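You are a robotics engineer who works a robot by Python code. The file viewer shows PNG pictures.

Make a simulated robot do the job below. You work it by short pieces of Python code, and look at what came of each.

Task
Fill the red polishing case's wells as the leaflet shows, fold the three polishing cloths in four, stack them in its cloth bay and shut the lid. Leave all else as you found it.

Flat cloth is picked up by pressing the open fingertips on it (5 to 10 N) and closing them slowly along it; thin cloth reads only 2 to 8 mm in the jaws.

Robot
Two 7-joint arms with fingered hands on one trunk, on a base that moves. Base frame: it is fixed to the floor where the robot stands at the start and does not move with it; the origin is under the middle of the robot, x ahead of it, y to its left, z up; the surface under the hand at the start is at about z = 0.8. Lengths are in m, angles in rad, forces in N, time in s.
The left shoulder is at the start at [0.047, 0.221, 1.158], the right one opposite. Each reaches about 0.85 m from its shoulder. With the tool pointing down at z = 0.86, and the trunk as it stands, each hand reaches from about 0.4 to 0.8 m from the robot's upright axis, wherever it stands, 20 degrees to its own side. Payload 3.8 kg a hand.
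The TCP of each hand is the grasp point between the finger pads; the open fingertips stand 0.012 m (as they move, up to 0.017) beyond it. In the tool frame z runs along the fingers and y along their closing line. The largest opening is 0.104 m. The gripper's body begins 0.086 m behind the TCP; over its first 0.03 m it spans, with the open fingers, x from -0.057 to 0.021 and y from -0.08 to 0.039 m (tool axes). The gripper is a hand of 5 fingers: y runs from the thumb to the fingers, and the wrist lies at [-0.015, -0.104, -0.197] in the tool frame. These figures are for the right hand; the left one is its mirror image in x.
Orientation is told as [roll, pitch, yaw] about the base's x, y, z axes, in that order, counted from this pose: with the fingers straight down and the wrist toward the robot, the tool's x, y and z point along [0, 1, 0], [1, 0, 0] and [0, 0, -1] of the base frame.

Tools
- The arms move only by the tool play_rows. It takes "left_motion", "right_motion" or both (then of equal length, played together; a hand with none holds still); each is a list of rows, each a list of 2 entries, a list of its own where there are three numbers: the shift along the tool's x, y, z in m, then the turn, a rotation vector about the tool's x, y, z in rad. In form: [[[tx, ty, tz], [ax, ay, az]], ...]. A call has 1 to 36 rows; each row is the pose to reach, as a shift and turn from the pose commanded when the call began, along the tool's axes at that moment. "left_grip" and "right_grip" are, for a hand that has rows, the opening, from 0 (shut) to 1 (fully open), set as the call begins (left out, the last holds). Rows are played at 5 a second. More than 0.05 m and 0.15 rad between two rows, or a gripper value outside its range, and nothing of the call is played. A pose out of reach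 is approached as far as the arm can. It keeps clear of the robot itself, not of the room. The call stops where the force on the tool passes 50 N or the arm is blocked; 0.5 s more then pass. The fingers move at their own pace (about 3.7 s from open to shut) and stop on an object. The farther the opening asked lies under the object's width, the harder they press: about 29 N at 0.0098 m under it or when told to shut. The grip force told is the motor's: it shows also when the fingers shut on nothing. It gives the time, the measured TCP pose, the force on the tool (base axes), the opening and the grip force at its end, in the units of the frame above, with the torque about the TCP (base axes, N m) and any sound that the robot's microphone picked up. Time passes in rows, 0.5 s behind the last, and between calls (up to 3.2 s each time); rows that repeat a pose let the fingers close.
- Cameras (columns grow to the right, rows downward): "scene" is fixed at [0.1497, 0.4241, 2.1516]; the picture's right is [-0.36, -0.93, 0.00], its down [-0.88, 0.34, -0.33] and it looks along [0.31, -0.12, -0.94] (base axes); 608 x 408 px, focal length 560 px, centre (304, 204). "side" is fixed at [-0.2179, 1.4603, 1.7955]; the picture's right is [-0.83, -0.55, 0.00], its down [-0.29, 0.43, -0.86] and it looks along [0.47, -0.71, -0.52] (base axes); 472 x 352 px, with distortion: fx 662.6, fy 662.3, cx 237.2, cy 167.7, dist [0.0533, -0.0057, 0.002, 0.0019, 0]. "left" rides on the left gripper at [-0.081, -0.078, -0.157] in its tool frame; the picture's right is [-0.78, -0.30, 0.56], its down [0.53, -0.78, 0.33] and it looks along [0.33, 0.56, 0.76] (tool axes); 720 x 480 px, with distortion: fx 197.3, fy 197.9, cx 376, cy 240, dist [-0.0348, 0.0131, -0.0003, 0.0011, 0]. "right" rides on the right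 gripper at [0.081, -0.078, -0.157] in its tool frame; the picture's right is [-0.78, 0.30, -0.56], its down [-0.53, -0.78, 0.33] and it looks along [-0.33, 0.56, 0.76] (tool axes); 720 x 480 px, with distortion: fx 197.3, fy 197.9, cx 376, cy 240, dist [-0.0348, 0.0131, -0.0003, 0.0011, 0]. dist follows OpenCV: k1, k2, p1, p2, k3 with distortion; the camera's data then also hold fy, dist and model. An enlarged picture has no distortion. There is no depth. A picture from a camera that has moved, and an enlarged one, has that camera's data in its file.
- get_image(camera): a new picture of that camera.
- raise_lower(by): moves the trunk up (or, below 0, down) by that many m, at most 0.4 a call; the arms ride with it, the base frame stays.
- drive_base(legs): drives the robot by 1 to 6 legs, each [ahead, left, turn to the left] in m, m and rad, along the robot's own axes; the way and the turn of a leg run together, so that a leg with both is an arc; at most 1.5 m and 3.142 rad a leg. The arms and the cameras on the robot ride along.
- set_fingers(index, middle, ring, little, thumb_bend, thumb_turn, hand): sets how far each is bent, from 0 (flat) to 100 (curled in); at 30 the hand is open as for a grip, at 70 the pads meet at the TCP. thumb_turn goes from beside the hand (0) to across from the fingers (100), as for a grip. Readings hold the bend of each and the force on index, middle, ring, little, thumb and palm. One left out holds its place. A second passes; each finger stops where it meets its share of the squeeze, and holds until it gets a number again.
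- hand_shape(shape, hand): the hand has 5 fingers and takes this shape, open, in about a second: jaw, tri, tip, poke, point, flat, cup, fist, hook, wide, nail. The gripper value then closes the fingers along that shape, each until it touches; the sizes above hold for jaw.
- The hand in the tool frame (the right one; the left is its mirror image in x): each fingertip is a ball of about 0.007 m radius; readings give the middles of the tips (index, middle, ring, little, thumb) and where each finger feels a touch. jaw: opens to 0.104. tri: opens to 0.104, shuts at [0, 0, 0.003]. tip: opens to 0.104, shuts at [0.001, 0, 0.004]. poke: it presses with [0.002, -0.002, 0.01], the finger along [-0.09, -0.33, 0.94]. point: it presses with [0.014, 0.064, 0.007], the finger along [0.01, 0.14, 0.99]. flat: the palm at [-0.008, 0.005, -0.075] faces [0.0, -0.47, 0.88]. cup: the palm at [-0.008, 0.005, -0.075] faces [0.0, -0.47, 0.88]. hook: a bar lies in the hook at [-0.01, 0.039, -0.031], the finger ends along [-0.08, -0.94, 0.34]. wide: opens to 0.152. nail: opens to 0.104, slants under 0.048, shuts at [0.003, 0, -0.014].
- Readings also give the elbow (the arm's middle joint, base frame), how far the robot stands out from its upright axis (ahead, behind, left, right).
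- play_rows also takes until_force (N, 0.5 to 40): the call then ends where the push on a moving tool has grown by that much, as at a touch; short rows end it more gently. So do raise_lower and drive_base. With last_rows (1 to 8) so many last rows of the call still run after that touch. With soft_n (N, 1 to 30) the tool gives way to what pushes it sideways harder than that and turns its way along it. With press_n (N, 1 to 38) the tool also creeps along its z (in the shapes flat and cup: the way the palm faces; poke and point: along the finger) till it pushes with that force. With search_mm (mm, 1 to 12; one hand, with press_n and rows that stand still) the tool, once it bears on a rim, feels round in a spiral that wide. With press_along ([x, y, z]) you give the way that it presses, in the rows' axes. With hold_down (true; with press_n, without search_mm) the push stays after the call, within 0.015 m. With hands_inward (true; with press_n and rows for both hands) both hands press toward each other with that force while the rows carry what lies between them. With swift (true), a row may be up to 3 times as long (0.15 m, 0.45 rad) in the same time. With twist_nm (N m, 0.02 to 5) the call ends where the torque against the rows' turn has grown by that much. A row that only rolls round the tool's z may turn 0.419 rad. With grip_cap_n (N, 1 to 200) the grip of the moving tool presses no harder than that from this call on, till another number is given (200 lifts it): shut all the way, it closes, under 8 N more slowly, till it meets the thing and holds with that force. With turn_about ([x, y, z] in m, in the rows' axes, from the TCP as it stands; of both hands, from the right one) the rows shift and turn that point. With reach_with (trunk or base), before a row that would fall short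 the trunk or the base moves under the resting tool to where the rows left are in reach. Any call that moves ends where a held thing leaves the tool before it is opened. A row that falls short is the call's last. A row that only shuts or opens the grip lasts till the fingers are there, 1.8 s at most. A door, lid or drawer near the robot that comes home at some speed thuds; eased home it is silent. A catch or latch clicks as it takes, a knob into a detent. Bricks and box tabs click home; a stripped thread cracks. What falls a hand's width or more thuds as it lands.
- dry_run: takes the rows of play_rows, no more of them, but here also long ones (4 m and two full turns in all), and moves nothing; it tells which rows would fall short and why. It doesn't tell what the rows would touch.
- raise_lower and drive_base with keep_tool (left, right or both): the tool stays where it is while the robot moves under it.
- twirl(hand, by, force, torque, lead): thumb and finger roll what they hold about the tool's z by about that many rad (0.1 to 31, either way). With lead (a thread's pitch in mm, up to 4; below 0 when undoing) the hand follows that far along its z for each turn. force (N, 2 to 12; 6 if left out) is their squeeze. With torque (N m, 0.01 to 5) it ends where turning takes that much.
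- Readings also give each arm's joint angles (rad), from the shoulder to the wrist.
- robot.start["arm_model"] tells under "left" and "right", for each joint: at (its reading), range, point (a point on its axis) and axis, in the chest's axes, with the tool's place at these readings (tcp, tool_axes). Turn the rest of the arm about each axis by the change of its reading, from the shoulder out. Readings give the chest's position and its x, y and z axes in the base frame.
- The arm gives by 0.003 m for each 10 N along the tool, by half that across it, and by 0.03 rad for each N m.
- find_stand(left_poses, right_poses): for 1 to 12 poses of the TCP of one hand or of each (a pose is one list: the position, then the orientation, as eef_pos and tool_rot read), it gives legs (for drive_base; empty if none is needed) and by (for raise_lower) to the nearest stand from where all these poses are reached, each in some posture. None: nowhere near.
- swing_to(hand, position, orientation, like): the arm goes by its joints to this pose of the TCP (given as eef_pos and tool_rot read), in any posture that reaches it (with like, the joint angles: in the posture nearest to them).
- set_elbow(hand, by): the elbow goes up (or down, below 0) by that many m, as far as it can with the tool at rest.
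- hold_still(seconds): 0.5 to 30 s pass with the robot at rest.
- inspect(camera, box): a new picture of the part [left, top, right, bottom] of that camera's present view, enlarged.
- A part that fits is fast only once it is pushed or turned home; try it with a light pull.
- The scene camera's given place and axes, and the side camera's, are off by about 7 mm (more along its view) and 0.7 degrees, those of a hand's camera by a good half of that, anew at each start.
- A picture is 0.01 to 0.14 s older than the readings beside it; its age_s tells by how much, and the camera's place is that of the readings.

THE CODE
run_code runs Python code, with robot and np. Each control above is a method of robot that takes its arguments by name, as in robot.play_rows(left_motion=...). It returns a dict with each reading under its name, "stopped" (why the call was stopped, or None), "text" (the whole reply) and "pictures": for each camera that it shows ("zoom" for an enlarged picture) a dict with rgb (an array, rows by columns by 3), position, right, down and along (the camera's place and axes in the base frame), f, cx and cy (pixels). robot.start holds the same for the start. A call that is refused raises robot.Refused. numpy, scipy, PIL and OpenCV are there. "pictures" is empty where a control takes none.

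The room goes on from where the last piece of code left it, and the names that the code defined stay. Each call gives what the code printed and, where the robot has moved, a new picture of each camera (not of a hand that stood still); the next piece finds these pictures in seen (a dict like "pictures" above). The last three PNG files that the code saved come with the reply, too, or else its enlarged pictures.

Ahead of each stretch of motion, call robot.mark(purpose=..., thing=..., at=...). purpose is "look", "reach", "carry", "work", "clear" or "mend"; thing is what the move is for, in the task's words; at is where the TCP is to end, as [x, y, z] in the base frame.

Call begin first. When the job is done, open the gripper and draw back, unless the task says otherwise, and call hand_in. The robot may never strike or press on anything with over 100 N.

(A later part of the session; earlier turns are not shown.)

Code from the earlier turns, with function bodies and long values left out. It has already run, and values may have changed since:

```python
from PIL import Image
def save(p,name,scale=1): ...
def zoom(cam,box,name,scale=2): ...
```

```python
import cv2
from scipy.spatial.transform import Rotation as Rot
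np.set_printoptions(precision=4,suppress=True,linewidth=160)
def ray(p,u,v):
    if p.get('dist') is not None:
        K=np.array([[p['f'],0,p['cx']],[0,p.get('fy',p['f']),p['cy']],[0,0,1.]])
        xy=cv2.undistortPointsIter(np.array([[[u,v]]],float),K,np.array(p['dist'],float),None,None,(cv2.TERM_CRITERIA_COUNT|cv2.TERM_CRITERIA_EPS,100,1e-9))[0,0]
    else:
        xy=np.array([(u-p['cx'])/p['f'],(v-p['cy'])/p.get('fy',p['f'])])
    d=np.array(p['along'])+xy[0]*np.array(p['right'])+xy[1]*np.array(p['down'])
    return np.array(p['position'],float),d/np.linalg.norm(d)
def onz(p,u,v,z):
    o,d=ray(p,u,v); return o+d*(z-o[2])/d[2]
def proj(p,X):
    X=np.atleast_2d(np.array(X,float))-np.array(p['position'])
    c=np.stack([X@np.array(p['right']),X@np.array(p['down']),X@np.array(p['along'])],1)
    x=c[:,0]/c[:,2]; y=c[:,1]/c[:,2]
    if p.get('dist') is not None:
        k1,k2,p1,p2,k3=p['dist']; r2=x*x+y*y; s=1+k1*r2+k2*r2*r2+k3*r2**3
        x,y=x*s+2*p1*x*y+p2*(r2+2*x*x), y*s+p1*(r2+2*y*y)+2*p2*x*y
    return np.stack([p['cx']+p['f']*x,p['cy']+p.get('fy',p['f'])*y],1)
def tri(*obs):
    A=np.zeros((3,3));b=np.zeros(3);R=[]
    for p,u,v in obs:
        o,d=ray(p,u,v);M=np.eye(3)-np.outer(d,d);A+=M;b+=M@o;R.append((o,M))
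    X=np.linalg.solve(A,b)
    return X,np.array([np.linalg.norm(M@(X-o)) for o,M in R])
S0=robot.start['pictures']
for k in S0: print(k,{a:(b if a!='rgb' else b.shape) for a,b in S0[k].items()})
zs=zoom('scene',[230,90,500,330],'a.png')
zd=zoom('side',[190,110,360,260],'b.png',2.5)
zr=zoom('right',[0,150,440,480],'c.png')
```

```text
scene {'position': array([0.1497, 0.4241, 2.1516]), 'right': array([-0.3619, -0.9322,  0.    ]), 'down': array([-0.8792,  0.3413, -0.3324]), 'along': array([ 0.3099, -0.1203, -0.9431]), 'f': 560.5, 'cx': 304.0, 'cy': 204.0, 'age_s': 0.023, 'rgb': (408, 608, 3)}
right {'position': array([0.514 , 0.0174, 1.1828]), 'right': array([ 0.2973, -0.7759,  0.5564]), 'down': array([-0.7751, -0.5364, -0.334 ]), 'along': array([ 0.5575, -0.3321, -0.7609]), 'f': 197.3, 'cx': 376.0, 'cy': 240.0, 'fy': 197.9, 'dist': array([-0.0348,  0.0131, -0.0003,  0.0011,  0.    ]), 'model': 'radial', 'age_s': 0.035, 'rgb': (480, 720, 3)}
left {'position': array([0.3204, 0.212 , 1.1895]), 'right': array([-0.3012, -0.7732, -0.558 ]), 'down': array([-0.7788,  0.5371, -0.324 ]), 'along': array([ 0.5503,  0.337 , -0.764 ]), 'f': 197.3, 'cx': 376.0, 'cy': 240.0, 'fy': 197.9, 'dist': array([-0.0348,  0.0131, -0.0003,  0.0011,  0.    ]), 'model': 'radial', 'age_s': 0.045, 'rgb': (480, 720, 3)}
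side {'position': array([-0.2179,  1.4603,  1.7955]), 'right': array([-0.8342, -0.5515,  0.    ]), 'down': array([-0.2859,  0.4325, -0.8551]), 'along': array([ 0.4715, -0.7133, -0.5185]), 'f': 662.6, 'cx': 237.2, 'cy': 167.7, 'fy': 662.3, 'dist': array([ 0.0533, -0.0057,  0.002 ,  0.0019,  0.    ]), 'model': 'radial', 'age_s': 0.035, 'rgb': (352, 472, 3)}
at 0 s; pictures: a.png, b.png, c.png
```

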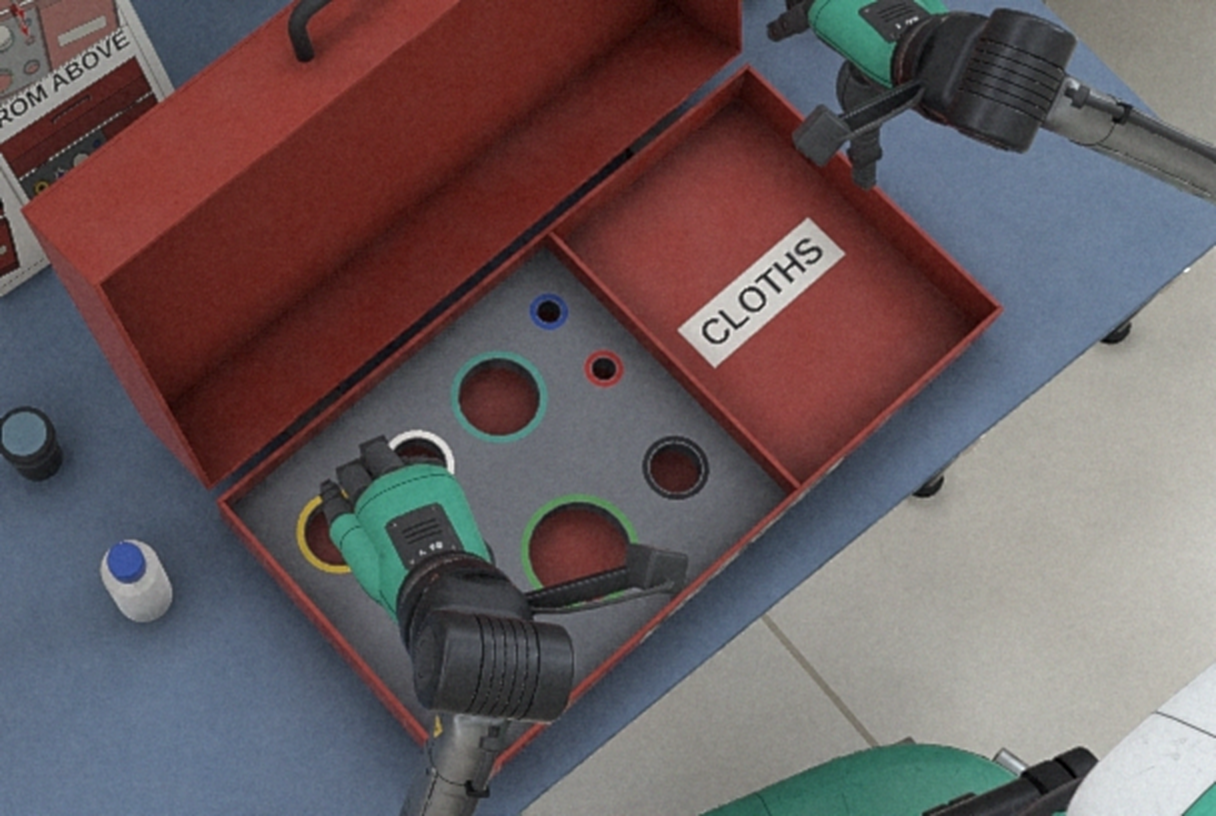

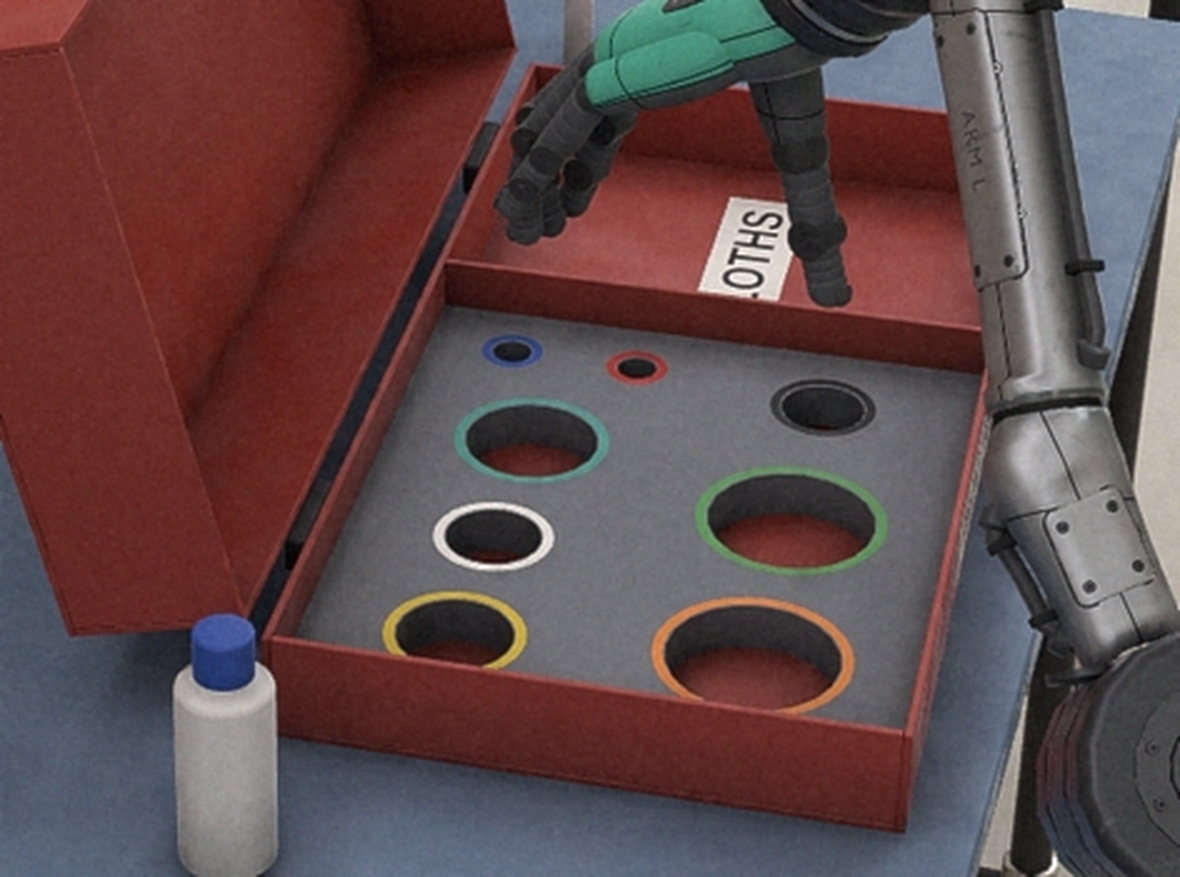

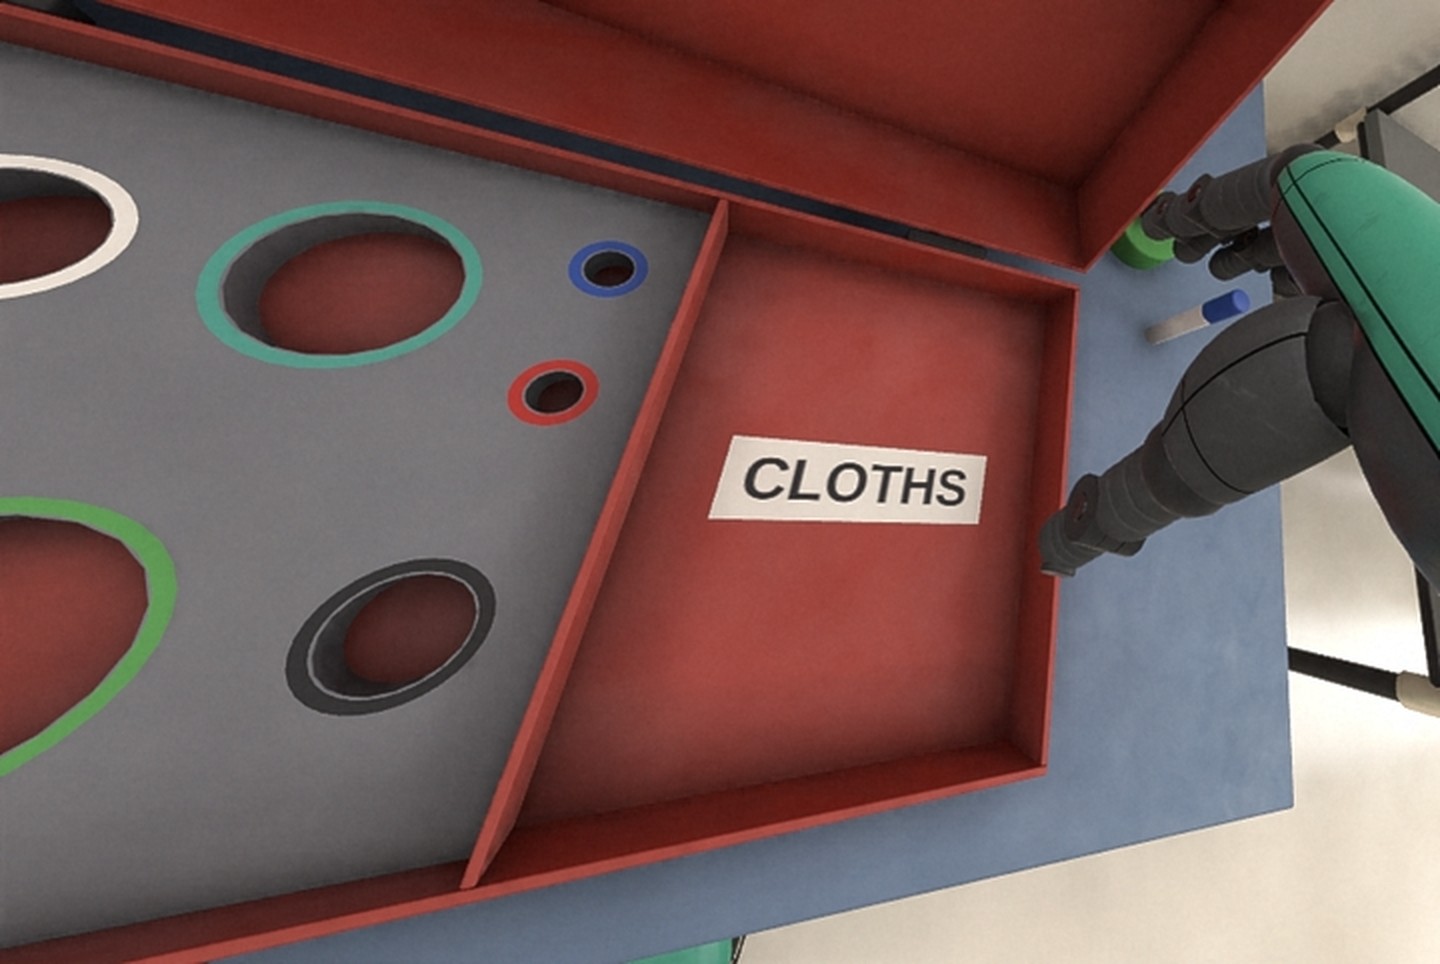

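```python
zl=zoom('left',[340,20,720,400],'a.png')
def sc(z,s):
    q=dict(z); q['f']=z['f']*s; q['cx']=(z['cx']+.5)*s-.5; q['cy']=(z['cy']+.5)*s-.5
    if 'fy' in z: q['fy']=z['fy']*s
    return q
for n,z in (('zs',zs),('zd',zd),('zr',zr),('zl',zl)): print(n,{a:(b if a!='rgb' else b.shape) for a,b in z.items()})
Zs,Zd,Zr,Zl=sc(zs,2),sc(zd,2.5),sc(zr,2),sc(zl,2)
pts={'blue':((548.5,311),(512,350.5),(608,268.5)),'red':((603,368.5),(637,367.5),(553,392)),'teal':((499,397),(531.5,440),(342,283)),'black':((675.5,467),(823,407),(392,636)),
'cRB':((749,66),(533,63),(1079,287)),'divB':((551,234),(447,262),(724,201))}
for k,(a,b,c) in pts.items():
    print(k,tri((Zs,*a),(Zd,*b)),tri((Zs,*a),(Zd,*b),(Zr,*c)),tri((Zd,*b),(Zr,*c)))
```

```text
zs {'position': array([0.1497, 0.4241, 2.1516]), 'right': array([-0.3619, -0.9322,  0.    ]), 'down': array([-0.8792,  0.3413, -0.3324]), 'along': array([ 0.3099, -0.1203, -0.9431]), 'f': 952.8, 'cx': 200.3, 'cy': 193.8, 'age_s': 0.023, 'rgb': (408, 608, 3)}
zd {'position': array([-0.2179,  1.4603,  1.7955]), 'right': array([-0.8342, -0.5515,  0.    ]), 'down': array([-0.2859,  0.4325, -0.8551]), 'along': array([ 0.4715, -0.7133, -0.5185]), 'f': 1550.7, 'cx': 147.9, 'cy': 135.0, 'age_s': 0.035, 'rgb': (351, 472, 3)}
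zr {'position': array([0.514 , 0.0174, 1.1828]), 'right': array([ 0.2973, -0.7759,  0.5564]), 'down': array([-0.7751, -0.5364, -0.334 ]), 'along': array([ 0.5575, -0.3321, -0.7609]), 'f': 282.9, 'cx': 565.4, 'cy': 131.3, 'age_s': 0.035, 'rgb': (482, 720, 3)}
zl {'position': array([0.3204, 0.212 , 1.1895]), 'right': array([-0.3012, -0.7732, -0.558 ]), 'down': array([-0.7788,  0.5371, -0.324 ]), 'along': array([ 0.5503,  0.337 , -0.764 ]), 'f': 245.5, 'cx': 229.2, 'cy': 279.1, 'age_s': 0.045, 'rgb': (482, 720, 3)}
blue (array([0.5876, 0.1332, 0.8503]), array([0.0067, 0.0067])) (array([0.5909, 0.1249, 0.8405]), array([0.0107, 0.0054, 0.0061])) (array([0.588 , 0.1193, 0.8407]), array([0.0004, 0.0004]))
red (array([0.5318, 0.1134, 0.8496]), array([0.007, 0.007])) (array([0.5348, 0.1052, 0.8406]), array([0.0105, 0.0057, 0.0055])) (array([0.5322, 0.0997, 0.8404]), array([0.0006, 0.0006]))
teal (array([0.54  , 0.1923, 0.8487]), array([0.006, 0.006])) (array([0.5425, 0.1851, 0.8395]), array([0.0097, 0.0049, 0.0057])) (array([0.5401, 0.1796, 0.8398]), array([0.0005, 0.0005]))
black (array([0.4446, 0.0942, 0.8479]), array([0.0071, 0.0071])) (array([0.4467, 0.0874, 0.8409]), array([0.0097, 0.006 , 0.0044])) (array([0.4441, 0.0826, 0.84  ]), array([0.0015, 0.0015]))
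cRB (array([ 0.7063, -0.0782,  0.8775]), array([0.0072, 0.0072])) (array([ 0.7072, -0.085 ,  0.8715]), array([0.011 , 0.0042, 0.007 ])) (array([ 0.7036, -0.0895,  0.8703]), array([0.0014, 0.0014]))
divB (array([0.6357, 0.1134, 0.8732]), array([0.006, 0.006])) (array([0.6398, 0.1044, 0.8626]), array([0.0103, 0.005 , 0.0063])) (array([0.6369, 0.0989, 0.8631]), array([0.0011, 0.0011]))
at 0 s; pictures: a.png
```

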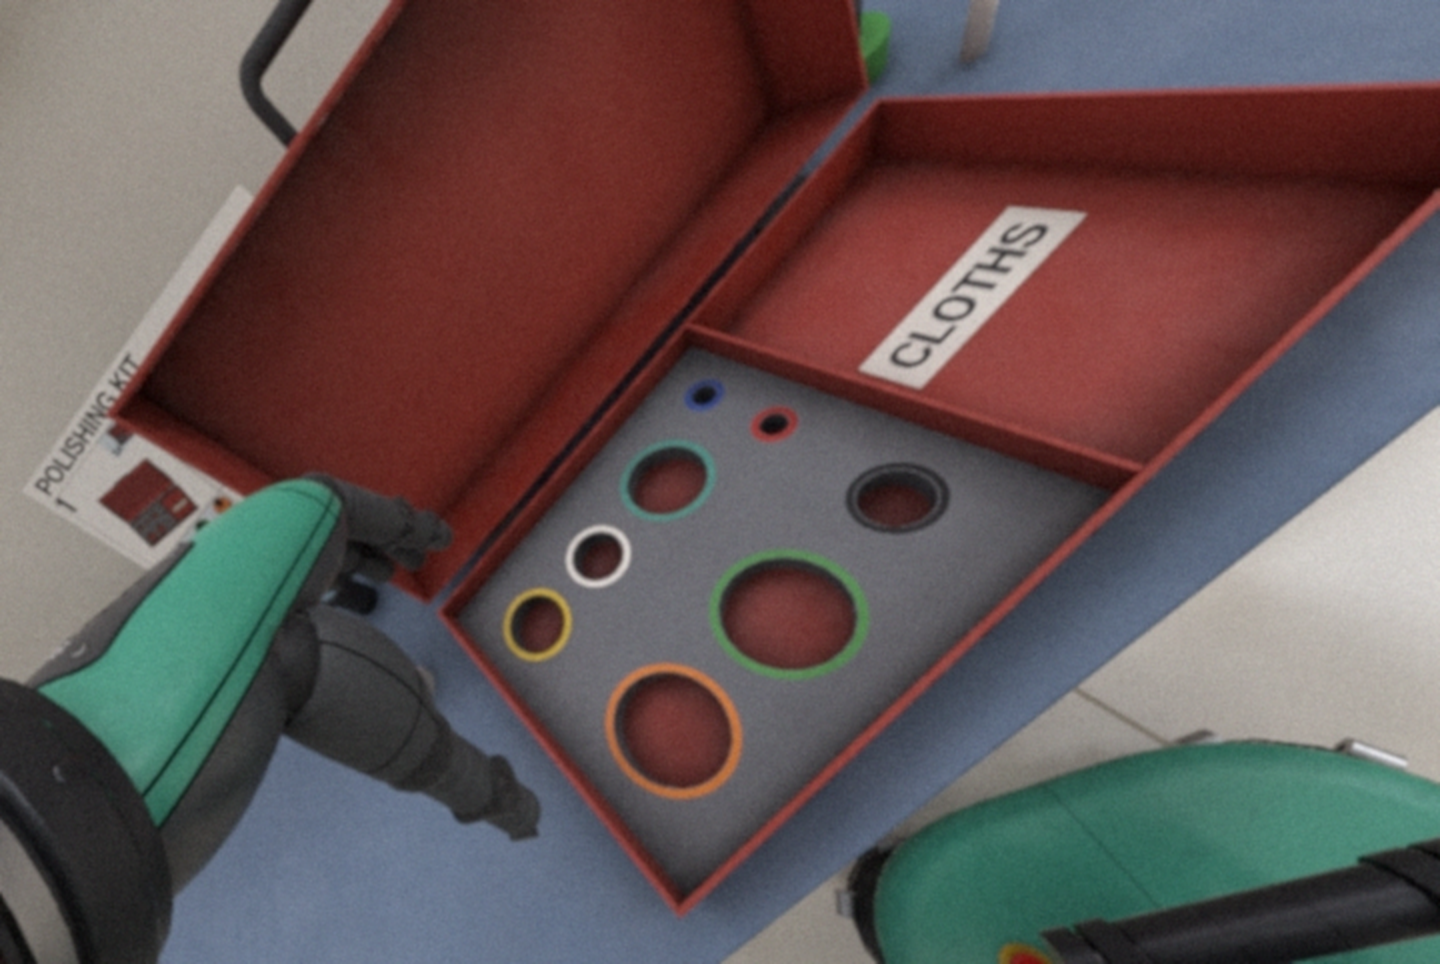

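```python
from scipy.optimize import least_squares
R0=np.array([[0,1,0],[1,0,0],[0,0,-1.]]).T
def Rof(rpy): return Rot.from_euler('xyz',rpy).as_matrix()@R0
def rpyof(R): return Rot.from_matrix(R@R0.T).as_euler('xyz')
def camR(p): return np.stack([p['right'],p['down'],p['along']],1).astype(float)
# check orientation convention with hand cameras
for h in ('left','right'):
    R=Rof(robot.start[h+'_tool_rot']); print(R.T@(S0[h]['position']-np.array(robot.start[h+'_eef_pos'])), R.T@camR(S0[h]))
CAL={c:np.zeros(6) for c in ('scene','side','left','right')}
def corr(p,cam,cal=None,extra=None):
    c=(cal or CAL)[cam]; q=dict(p); R=camR(p)
    pos=np.array(p['position'],float)+R@c[:3]; R=R@Rot.from_rotvec(c[3:]).as_matrix()
    if extra is not None: pos=pos+extra[:3]; R=Rot.from_rotvec(extra[3:]).as_matrix()@R
    q['position']=pos; q['right'],q['down'],q['along']=R.T; return q
OBS=[] # (cam, shot id, pic, point name, u, v, sigma px)
def add(cam,shot,p,d,s=1.5):
    q={k:v for k,v in p.items() if k!='rgb'}
    for n,(u,v) in d.items(): OBS.append((cam,shot,q,n,u,v,s))
KNOWN={} # name -> (xyz, sigma)
add('scene','s',Zs,{'blue':(548.5,311),'red':(603,368.5),'teal':(499,397),'black':(675.5,467),'cRB':(749,66),'divB':(551,234),'cLB':(220,501),'cRF':(1002,309),'divF':(797,487),'lidLB':(211,487),'lidRB':(741,51),'lidLT':(100,284),'lab1':(678,329),'lab2':(808,218),'lab3':(845,255),'lab4':(715,367),'capW':(125,557)})
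add('side','d',Zd,{'blue':(512,350.5),'red':(637,367.5),'teal':(531.5,440),'black':(823,407),'cRB':(533,63),'divB':(447,262),'white':(493,536),'yellow':(455,634),'green':(791,520),'orange':(753,657),'cLF':(908,733),'cLB':(268,638),'lidRB':(515,47),'lidLT':(63,46),'lab2':(731,197),'capW':(223,629)})
add('right','r0',Zr,{'blue':(608,268.5),'red':(553,392),'teal':(343,282),'black':(393,634),'cRB':(1079,287),'divB':(724,201),'cRF':(1047,769),'divF':(468,886),'lidRB':(1086,271),'lab1':(733,435),'lab2':(986,456),'lab3':(978,524),'lab4':(709,518)})
add('left','l0',Zl,{'blue':(704,395),'red':(774,424),'teal':(668,480),'black':(897,497),'cRB':(877,100),'divB':(688,326),'white':(598,555.5),'yellow':(537,624),'green':(788,613),'orange':(672,729),'cLF':(681,913),'cLB':(441,613),'lidRB':(868,90),'lidLB':(428,601),'lidLT':(112,414),'lab1':(859,370),'lab2':(1008,206),'lab3':(1086,212),'lab4':(919,388),'divF':(1141,470)})
def tipsW(r,h):
    R=Rof(r[h+'_tool_rot']); return np.array(r[h+'_eef_pos'])+np.array(r[h+'_fingertips'])@R.T
PT={}
def bundle(verbose=True):
    names=sorted({o[3] for o in OBS}); shots=sorted({o[1] for o in OBS if o[0] in('left','right')})
    cams=['scene','side','left','right']
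    x0=[CAL[c] for c in cams]+[np.zeros(6) for s in shots]
    for n in names:
        if n in KNOWN: X=KNOWN[n][0]
        elif n in PT: X=PT[n]
        else:
            ob=[(corr(o[2],o[0]),o[4],o[5]) for o in OBS if o[3]==n]
            X=tri(*ob)[0] if len(ob)>1 else onz(*ob[0],0.8)
        x0.append(X)
    x0=np.concatenate(x0); nb=24+6*len(shots)
    groups={}
    for o in OBS: groups.setdefault(id(o[2]),[]).append(o)
    def f(x):
        cal={c:x[6*i:6*i+6] for i,c in enumerate(cams)}; ex={s:x[24+6*i:30+6*i] for i,s in enumerate(shots)}
        P={n:x[nb+3*i:nb+3*i+3] for i,n in enumerate(names)}; res=[]
        for g in groups.values():
            q=corr(g[0][2],g[0][0],cal,ex.get(g[0][1]))
            uv=proj(q,[P[o[3]] for o in g]); res.append(((uv-np.array([o[4:6] for o in g]))/np.array([[o[6]] for o in g])).ravel())
        for c in cams: res.append(cal[c]/(np.array([.005,.005,.009,.009,.009,.009])*(1 if c in('scene','side') else .55)))
        for s in shots: res.append(ex[s]/np.array([.002,.002,.002,.003,.003,.003]))
        for n in names:
            if n in KNOWN: res.append((P[n]-KNOWN[n][0])/KNOWN[n][1])
        return np.concatenate(res)
    s=least_squares(f,x0,loss='soft_l1',f_scale=2.0,x_scale=0.01)
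    x=s.x
    for i,c in enumerate(cams): CAL[c]=x[6*i:6*i+6]
    for i,n in enumerate(names): PT[n]=x[nb+3*i:nb+3*i+3]
    global EX; EX={s_:x[24+6*i:30+6*i] for i,s_ in enumerate(shots)}
    if verbose:
        print('cost',s.cost,len(OBS)); 
        for c in cams: print(c,CAL[c])
        for k in EX: print(k,EX[k])
        for o in OBS:
            e=proj(corr(o[2],o[0],None,EX.get(o[1])),PT[o[3]])[0]-o[4:6]
            if np.linalg.norm(e)>2.5*o[6]: print('  out',o[0],o[1],o[3],e)
bundle()
for n in PT: print(n,PT[n])
def draw(z,cam,P,name,s=2,col=(255,0,255)):
    im=cv2.resize(z['rgb'],None,fx=s,fy=s,interpolation=cv2.INTER_CUBIC); q=corr(sc(z,s),cam)
    for uv in proj(q,P):
        if np.all(np.abs(uv)<1e4): cv2.drawMarker(im,(int(round(uv[0])),int(round(uv[1]))),col,cv2.MARKER_CROSS,9,1)
    Image.fromarray(im).save(name)
T=np.vstack([tipsW(robot.start,'left'),tipsW(robot.start,'right')])
draw(zs,'scene',T,'a.png'); draw(zd,'side',T,'b.png',2.5); draw(zr,'right',T,'c.png')
```

```text
[-0.0827 -0.077  -0.1579] [[-0.776   0.5354  0.3332]
 [-0.2973 -0.7765  0.5556]
 [ 0.5562  0.3321  0.7618]]
[ 0.0811 -0.0782 -0.1581] [[-0.776  -0.534  -0.3359]
 [ 0.2953 -0.7779  0.5546]
 [-0.5574  0.3314  0.7613]]
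cost 16.440961351144814 66
scene [ 0.0021 -0.0017 -0.003  -0.0066  0.0073  0.0095]
side [ 0.0016 -0.0009 -0.0003 -0.0085 -0.0017  0.0005]
left [-0.0027 -0.0008  0.0006  0.0061  0.0014 -0.0114]
right [-0.0013  0.002   0.0037 -0.0014  0.0003  0.    ]
l0 [ 0.0008  0.0008  0.0008 -0.0027 -0.0023  0.0009]
r0 [-0.0007 -0.0002 -0.0012 -0.0002  0.0003 -0.0003]
black [0.4428 0.0835 0.824 ]
blue [0.5893 0.1207 0.8238]
cLB [0.5355 0.4    0.8472]
cLF [0.2851 0.3128 0.848 ]
cRB [ 0.7118 -0.0975  0.8467]
cRF [ 0.4602 -0.1872  0.8443]
capW [0.5042 0.474  0.9092]
divB [0.6394 0.0997 0.8459]
divF [0.3923 0.0133 0.844 ]
green [0.4107 0.1725 0.8232]
lab1 [0.5468 0.0306 0.8008]
lab2 [ 0.5932 -0.1017  0.8013]
lab3 [ 0.5547 -0.1141  0.8033]
lab4 [0.5093 0.0172 0.8001]
lidLB [0.545  0.4027 0.8583]
lidLT [0.6086 0.4249 1.1125]
lidRB [ 0.7217 -0.0955  0.8538]
orange [0.3757 0.2724 0.8238]
red [0.5325 0.1009 0.8235]
teal [0.5401 0.1821 0.8245]
white [0.5145 0.2572 0.8242]
yellow [0.4892 0.3283 0.8243]
at 0 s; pictures: a.png, b.png, c.png
```

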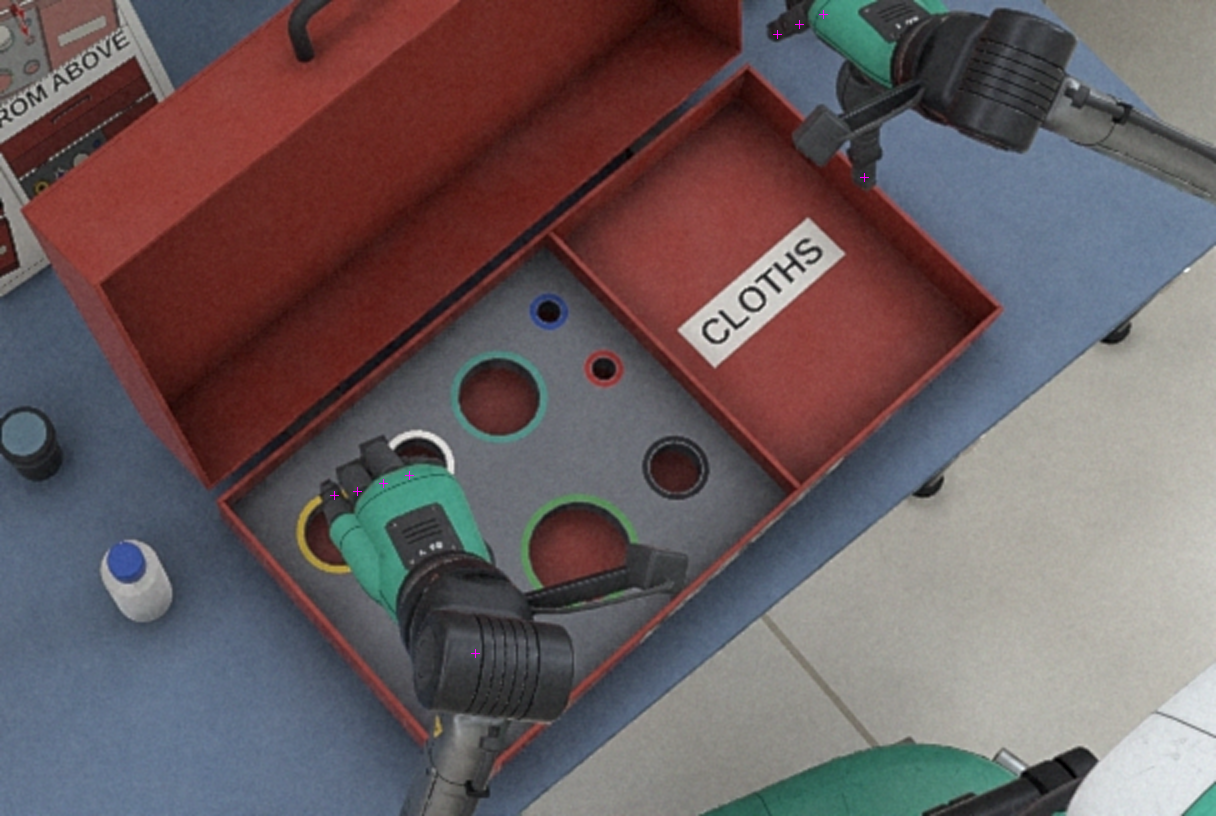

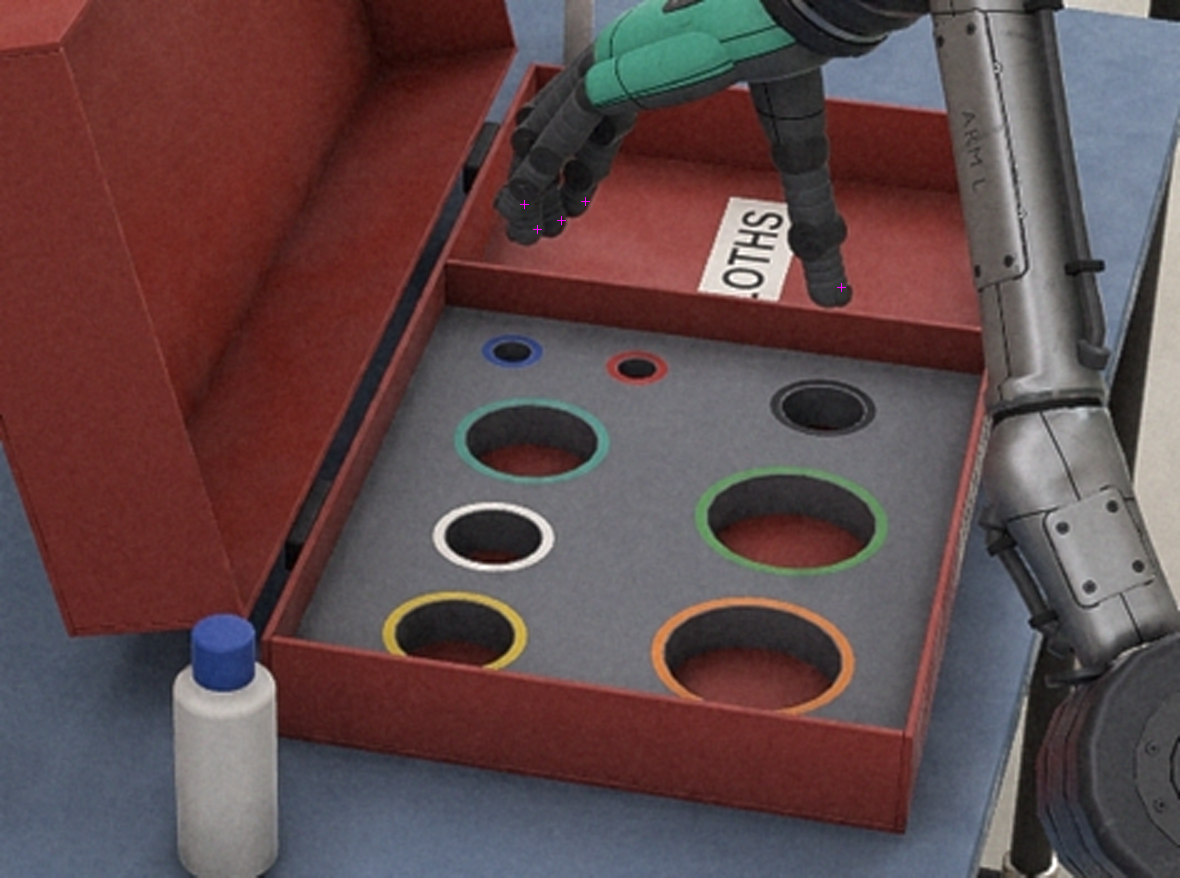

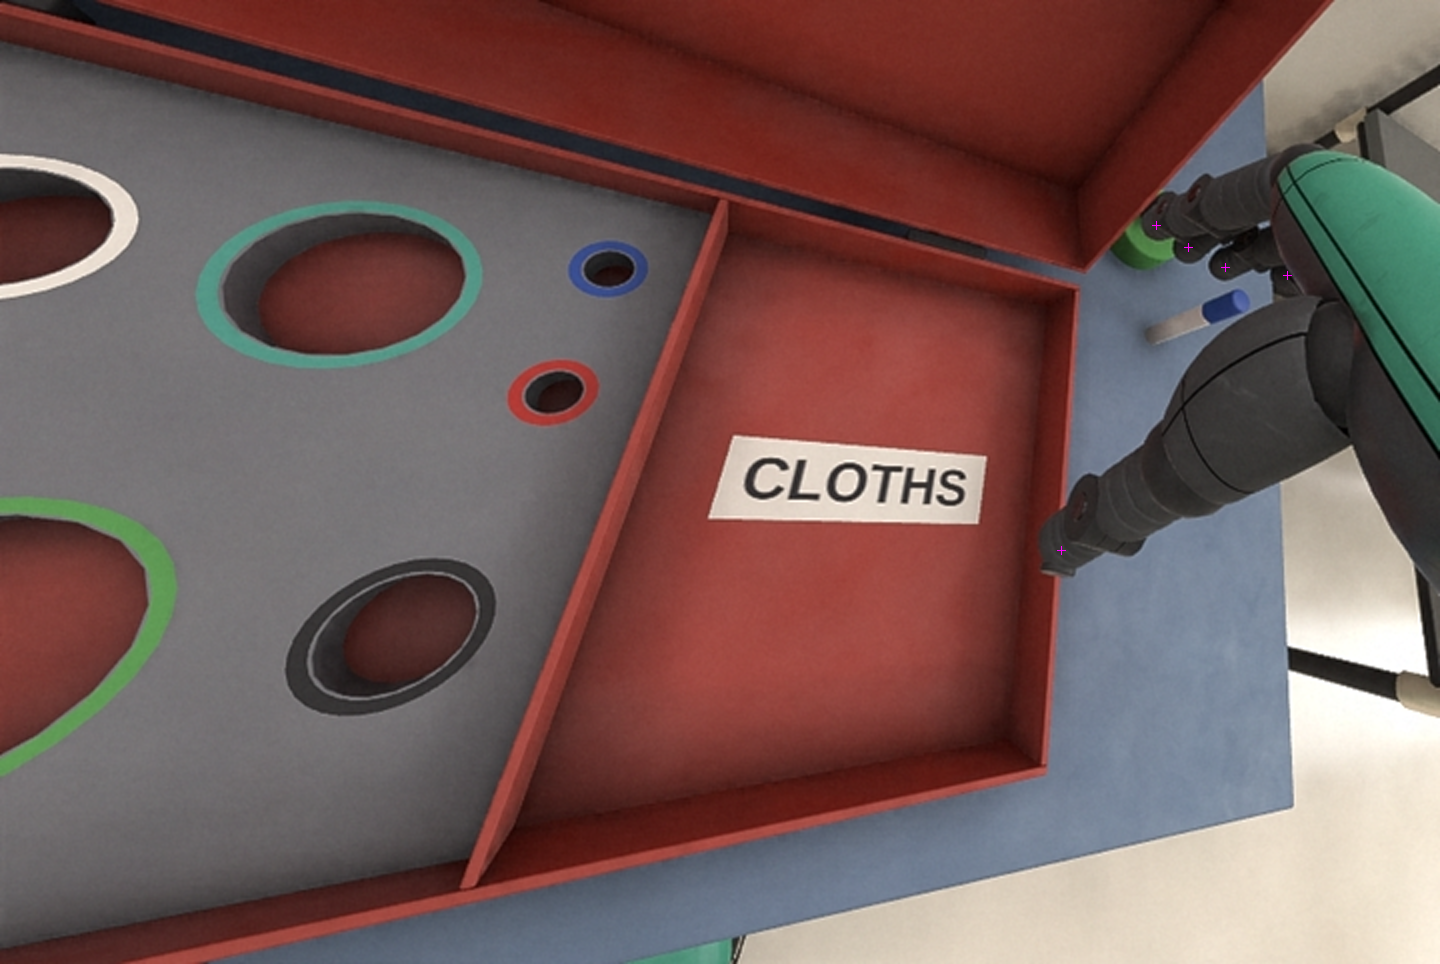

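```python
z1=zoom('scene',[95,195,250,290],'a.png')
z2=zoom('side',[80,200,240,300],'b.png',2.5)
z3=zoom('scene',[230,0,330,60],'c.png')
```

```text
at 0 s; pictures: a.png, b.png, c.png
```

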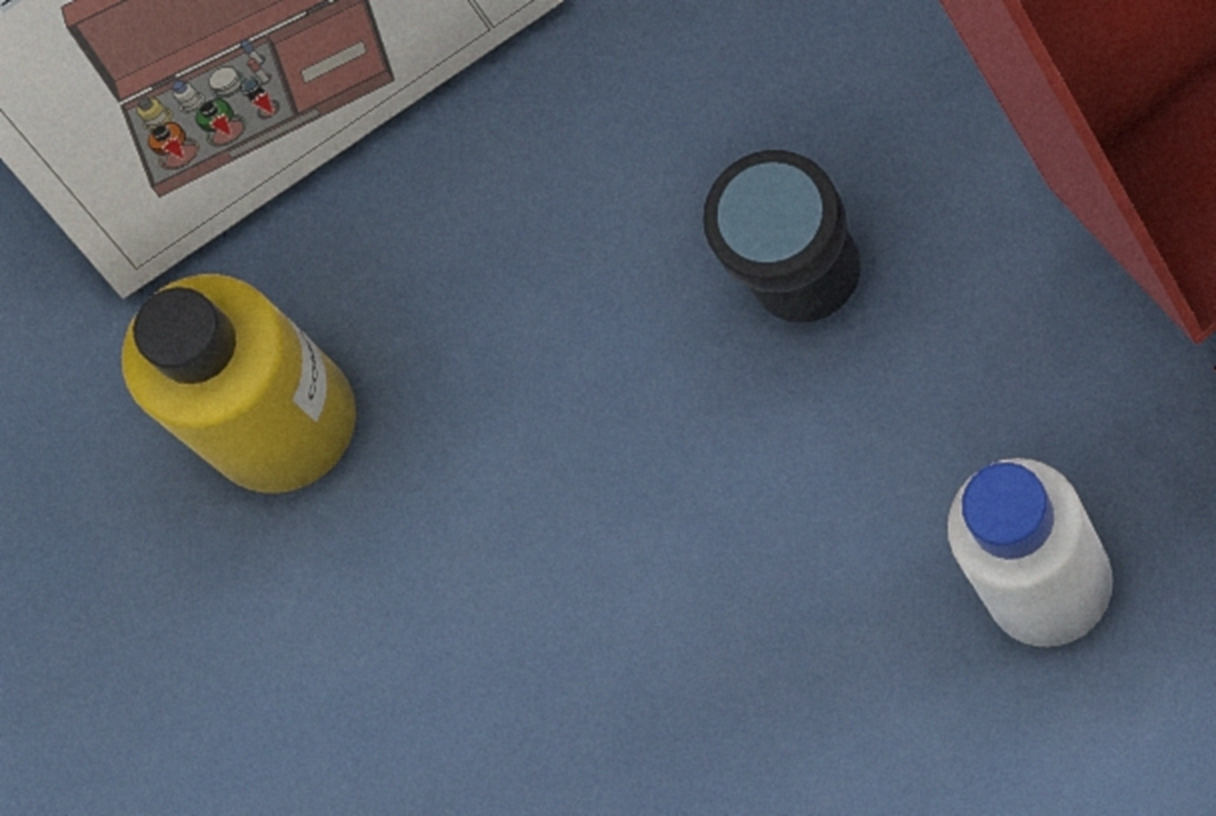

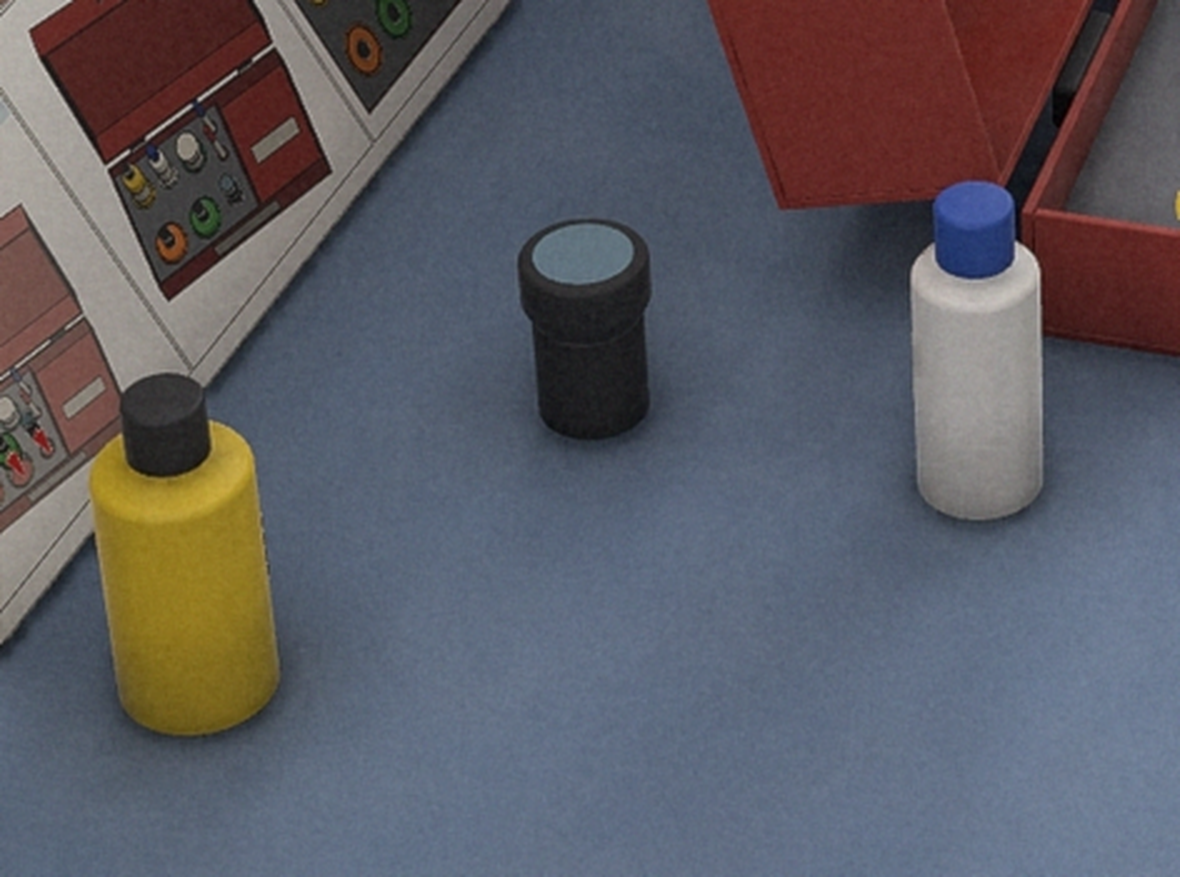

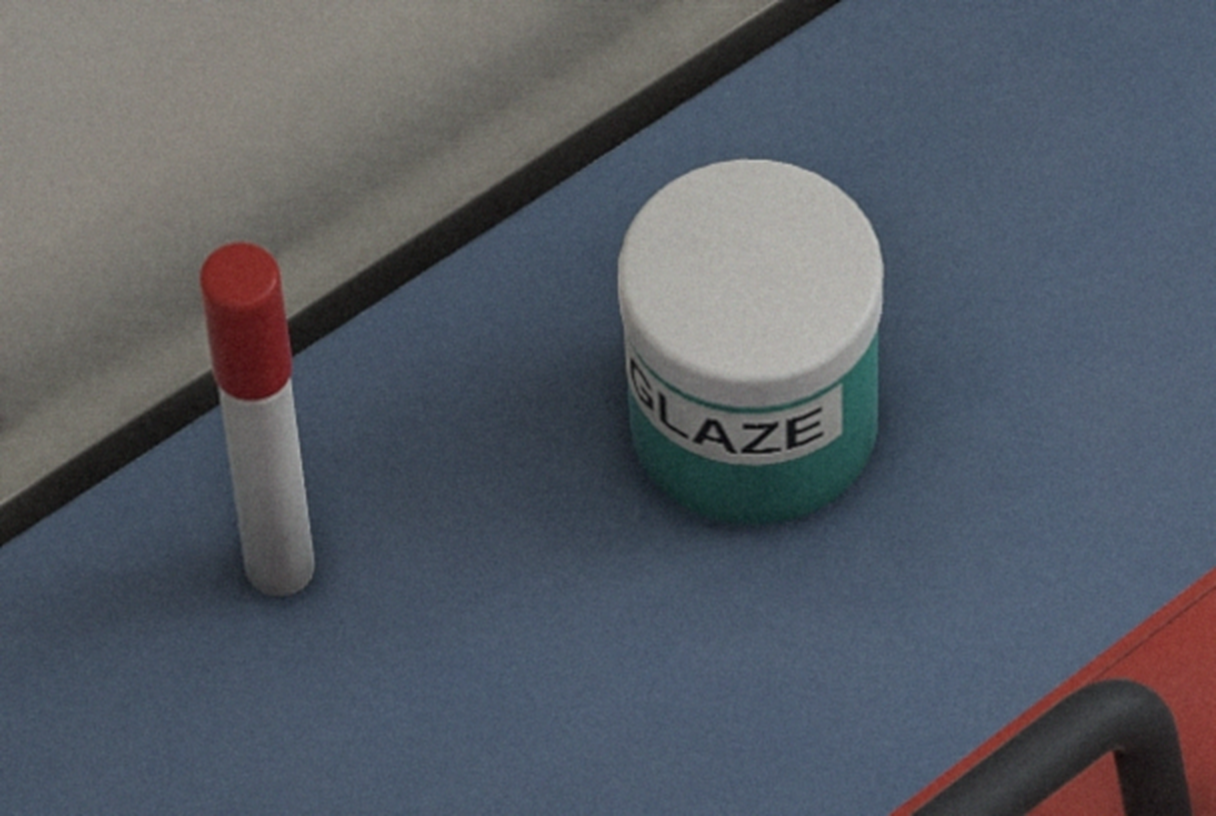

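```python
z4=zoom('side',[95,85,175,145],'a.png',2.5)
add('scene','s',sc(z1,2),{'capW':(1005,504),'capY':(176,327),'loupe':(770,212.5)},2)
add('side','d',sc(z2,2.5),{'capW':(973,202),'capY':(162.5,398),'loupe':(583,253)},2)
add('scene','s',sc(z3,2),{'jar':(751,268),'penR':(240,273)},3)
def ortho(p,cam,x0,x1,y0,y1,z=0.797,res=0.0015,ang=0.,grid=0.1,org=(0,0)):
    # picture up = +x (rotated by ang), left = +y
    q=corr(p,cam); xs=np.arange(x1,x0,-res); ys=np.arange(y1,y0,-res)
    Xg,Yg=np.meshgrid(xs,ys,indexing='ij'); c,s=np.cos(ang),np.sin(ang)
    P=np.stack([org[0]+c*Xg-s*Yg,org[1]+s*Xg+c*Yg,np.full_like(Xg,z)],-1).reshape(-1,3)
    uv=proj(q,P); D=(P-q['position']); front=(D@q['along'])/np.linalg.norm(D,axis=1)>0.3
    uv[~front]=-100; uv=uv.reshape(len(xs),len(ys),2).astype(np.float32)
    im=cv2.remap(p['rgb'],uv[...,0],uv[...,1],cv2.INTER_CUBIC)
    if grid:
        ov=im.copy()
        for g in np.arange(np.ceil(x0/grid-1e-6)*grid,x1,grid):
            r_=int(round((x1-g)/res)); cv2.line(ov,(0,r_),(len(ys),r_),(255,255,0),1); cv2.putText(im,'%.2f'%g,(2,r_-2),0,.45,(255,255,0),1); cv2.putText(ov,'%.2f'%g,(2,r_-2),0,.45,(255,255,0),1)
        for g in np.arange(np.ceil(y0/grid-1e-6)*grid,y1,grid):
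            c_=int(round((y1-g)/res)); cv2.line(ov,(c_,0),(c_,len(xs)),(255,255,0),1); cv2.putText(im,'%.2f'%g,(c_+2,12),0,.45,(255,255,0),1); cv2.putText(ov,'%.2f'%g,(c_+2,12),0,.45,(255,255,0),1)
        im=cv2.addWeighted(im,.7,ov,.3,0)
    return im
Image.fromarray(ortho(S0['scene'],'scene',-0.5,1.4,-0.8,1.5,res=0.002)).save('b.png')
Image.fromarray(ortho(S0['left'],'left',-0.6,1.4,-0.4,2.0,res=0.002)).save('c.png')
```

```text
at 0 s; pictures: a.png, b.png, c.png
```

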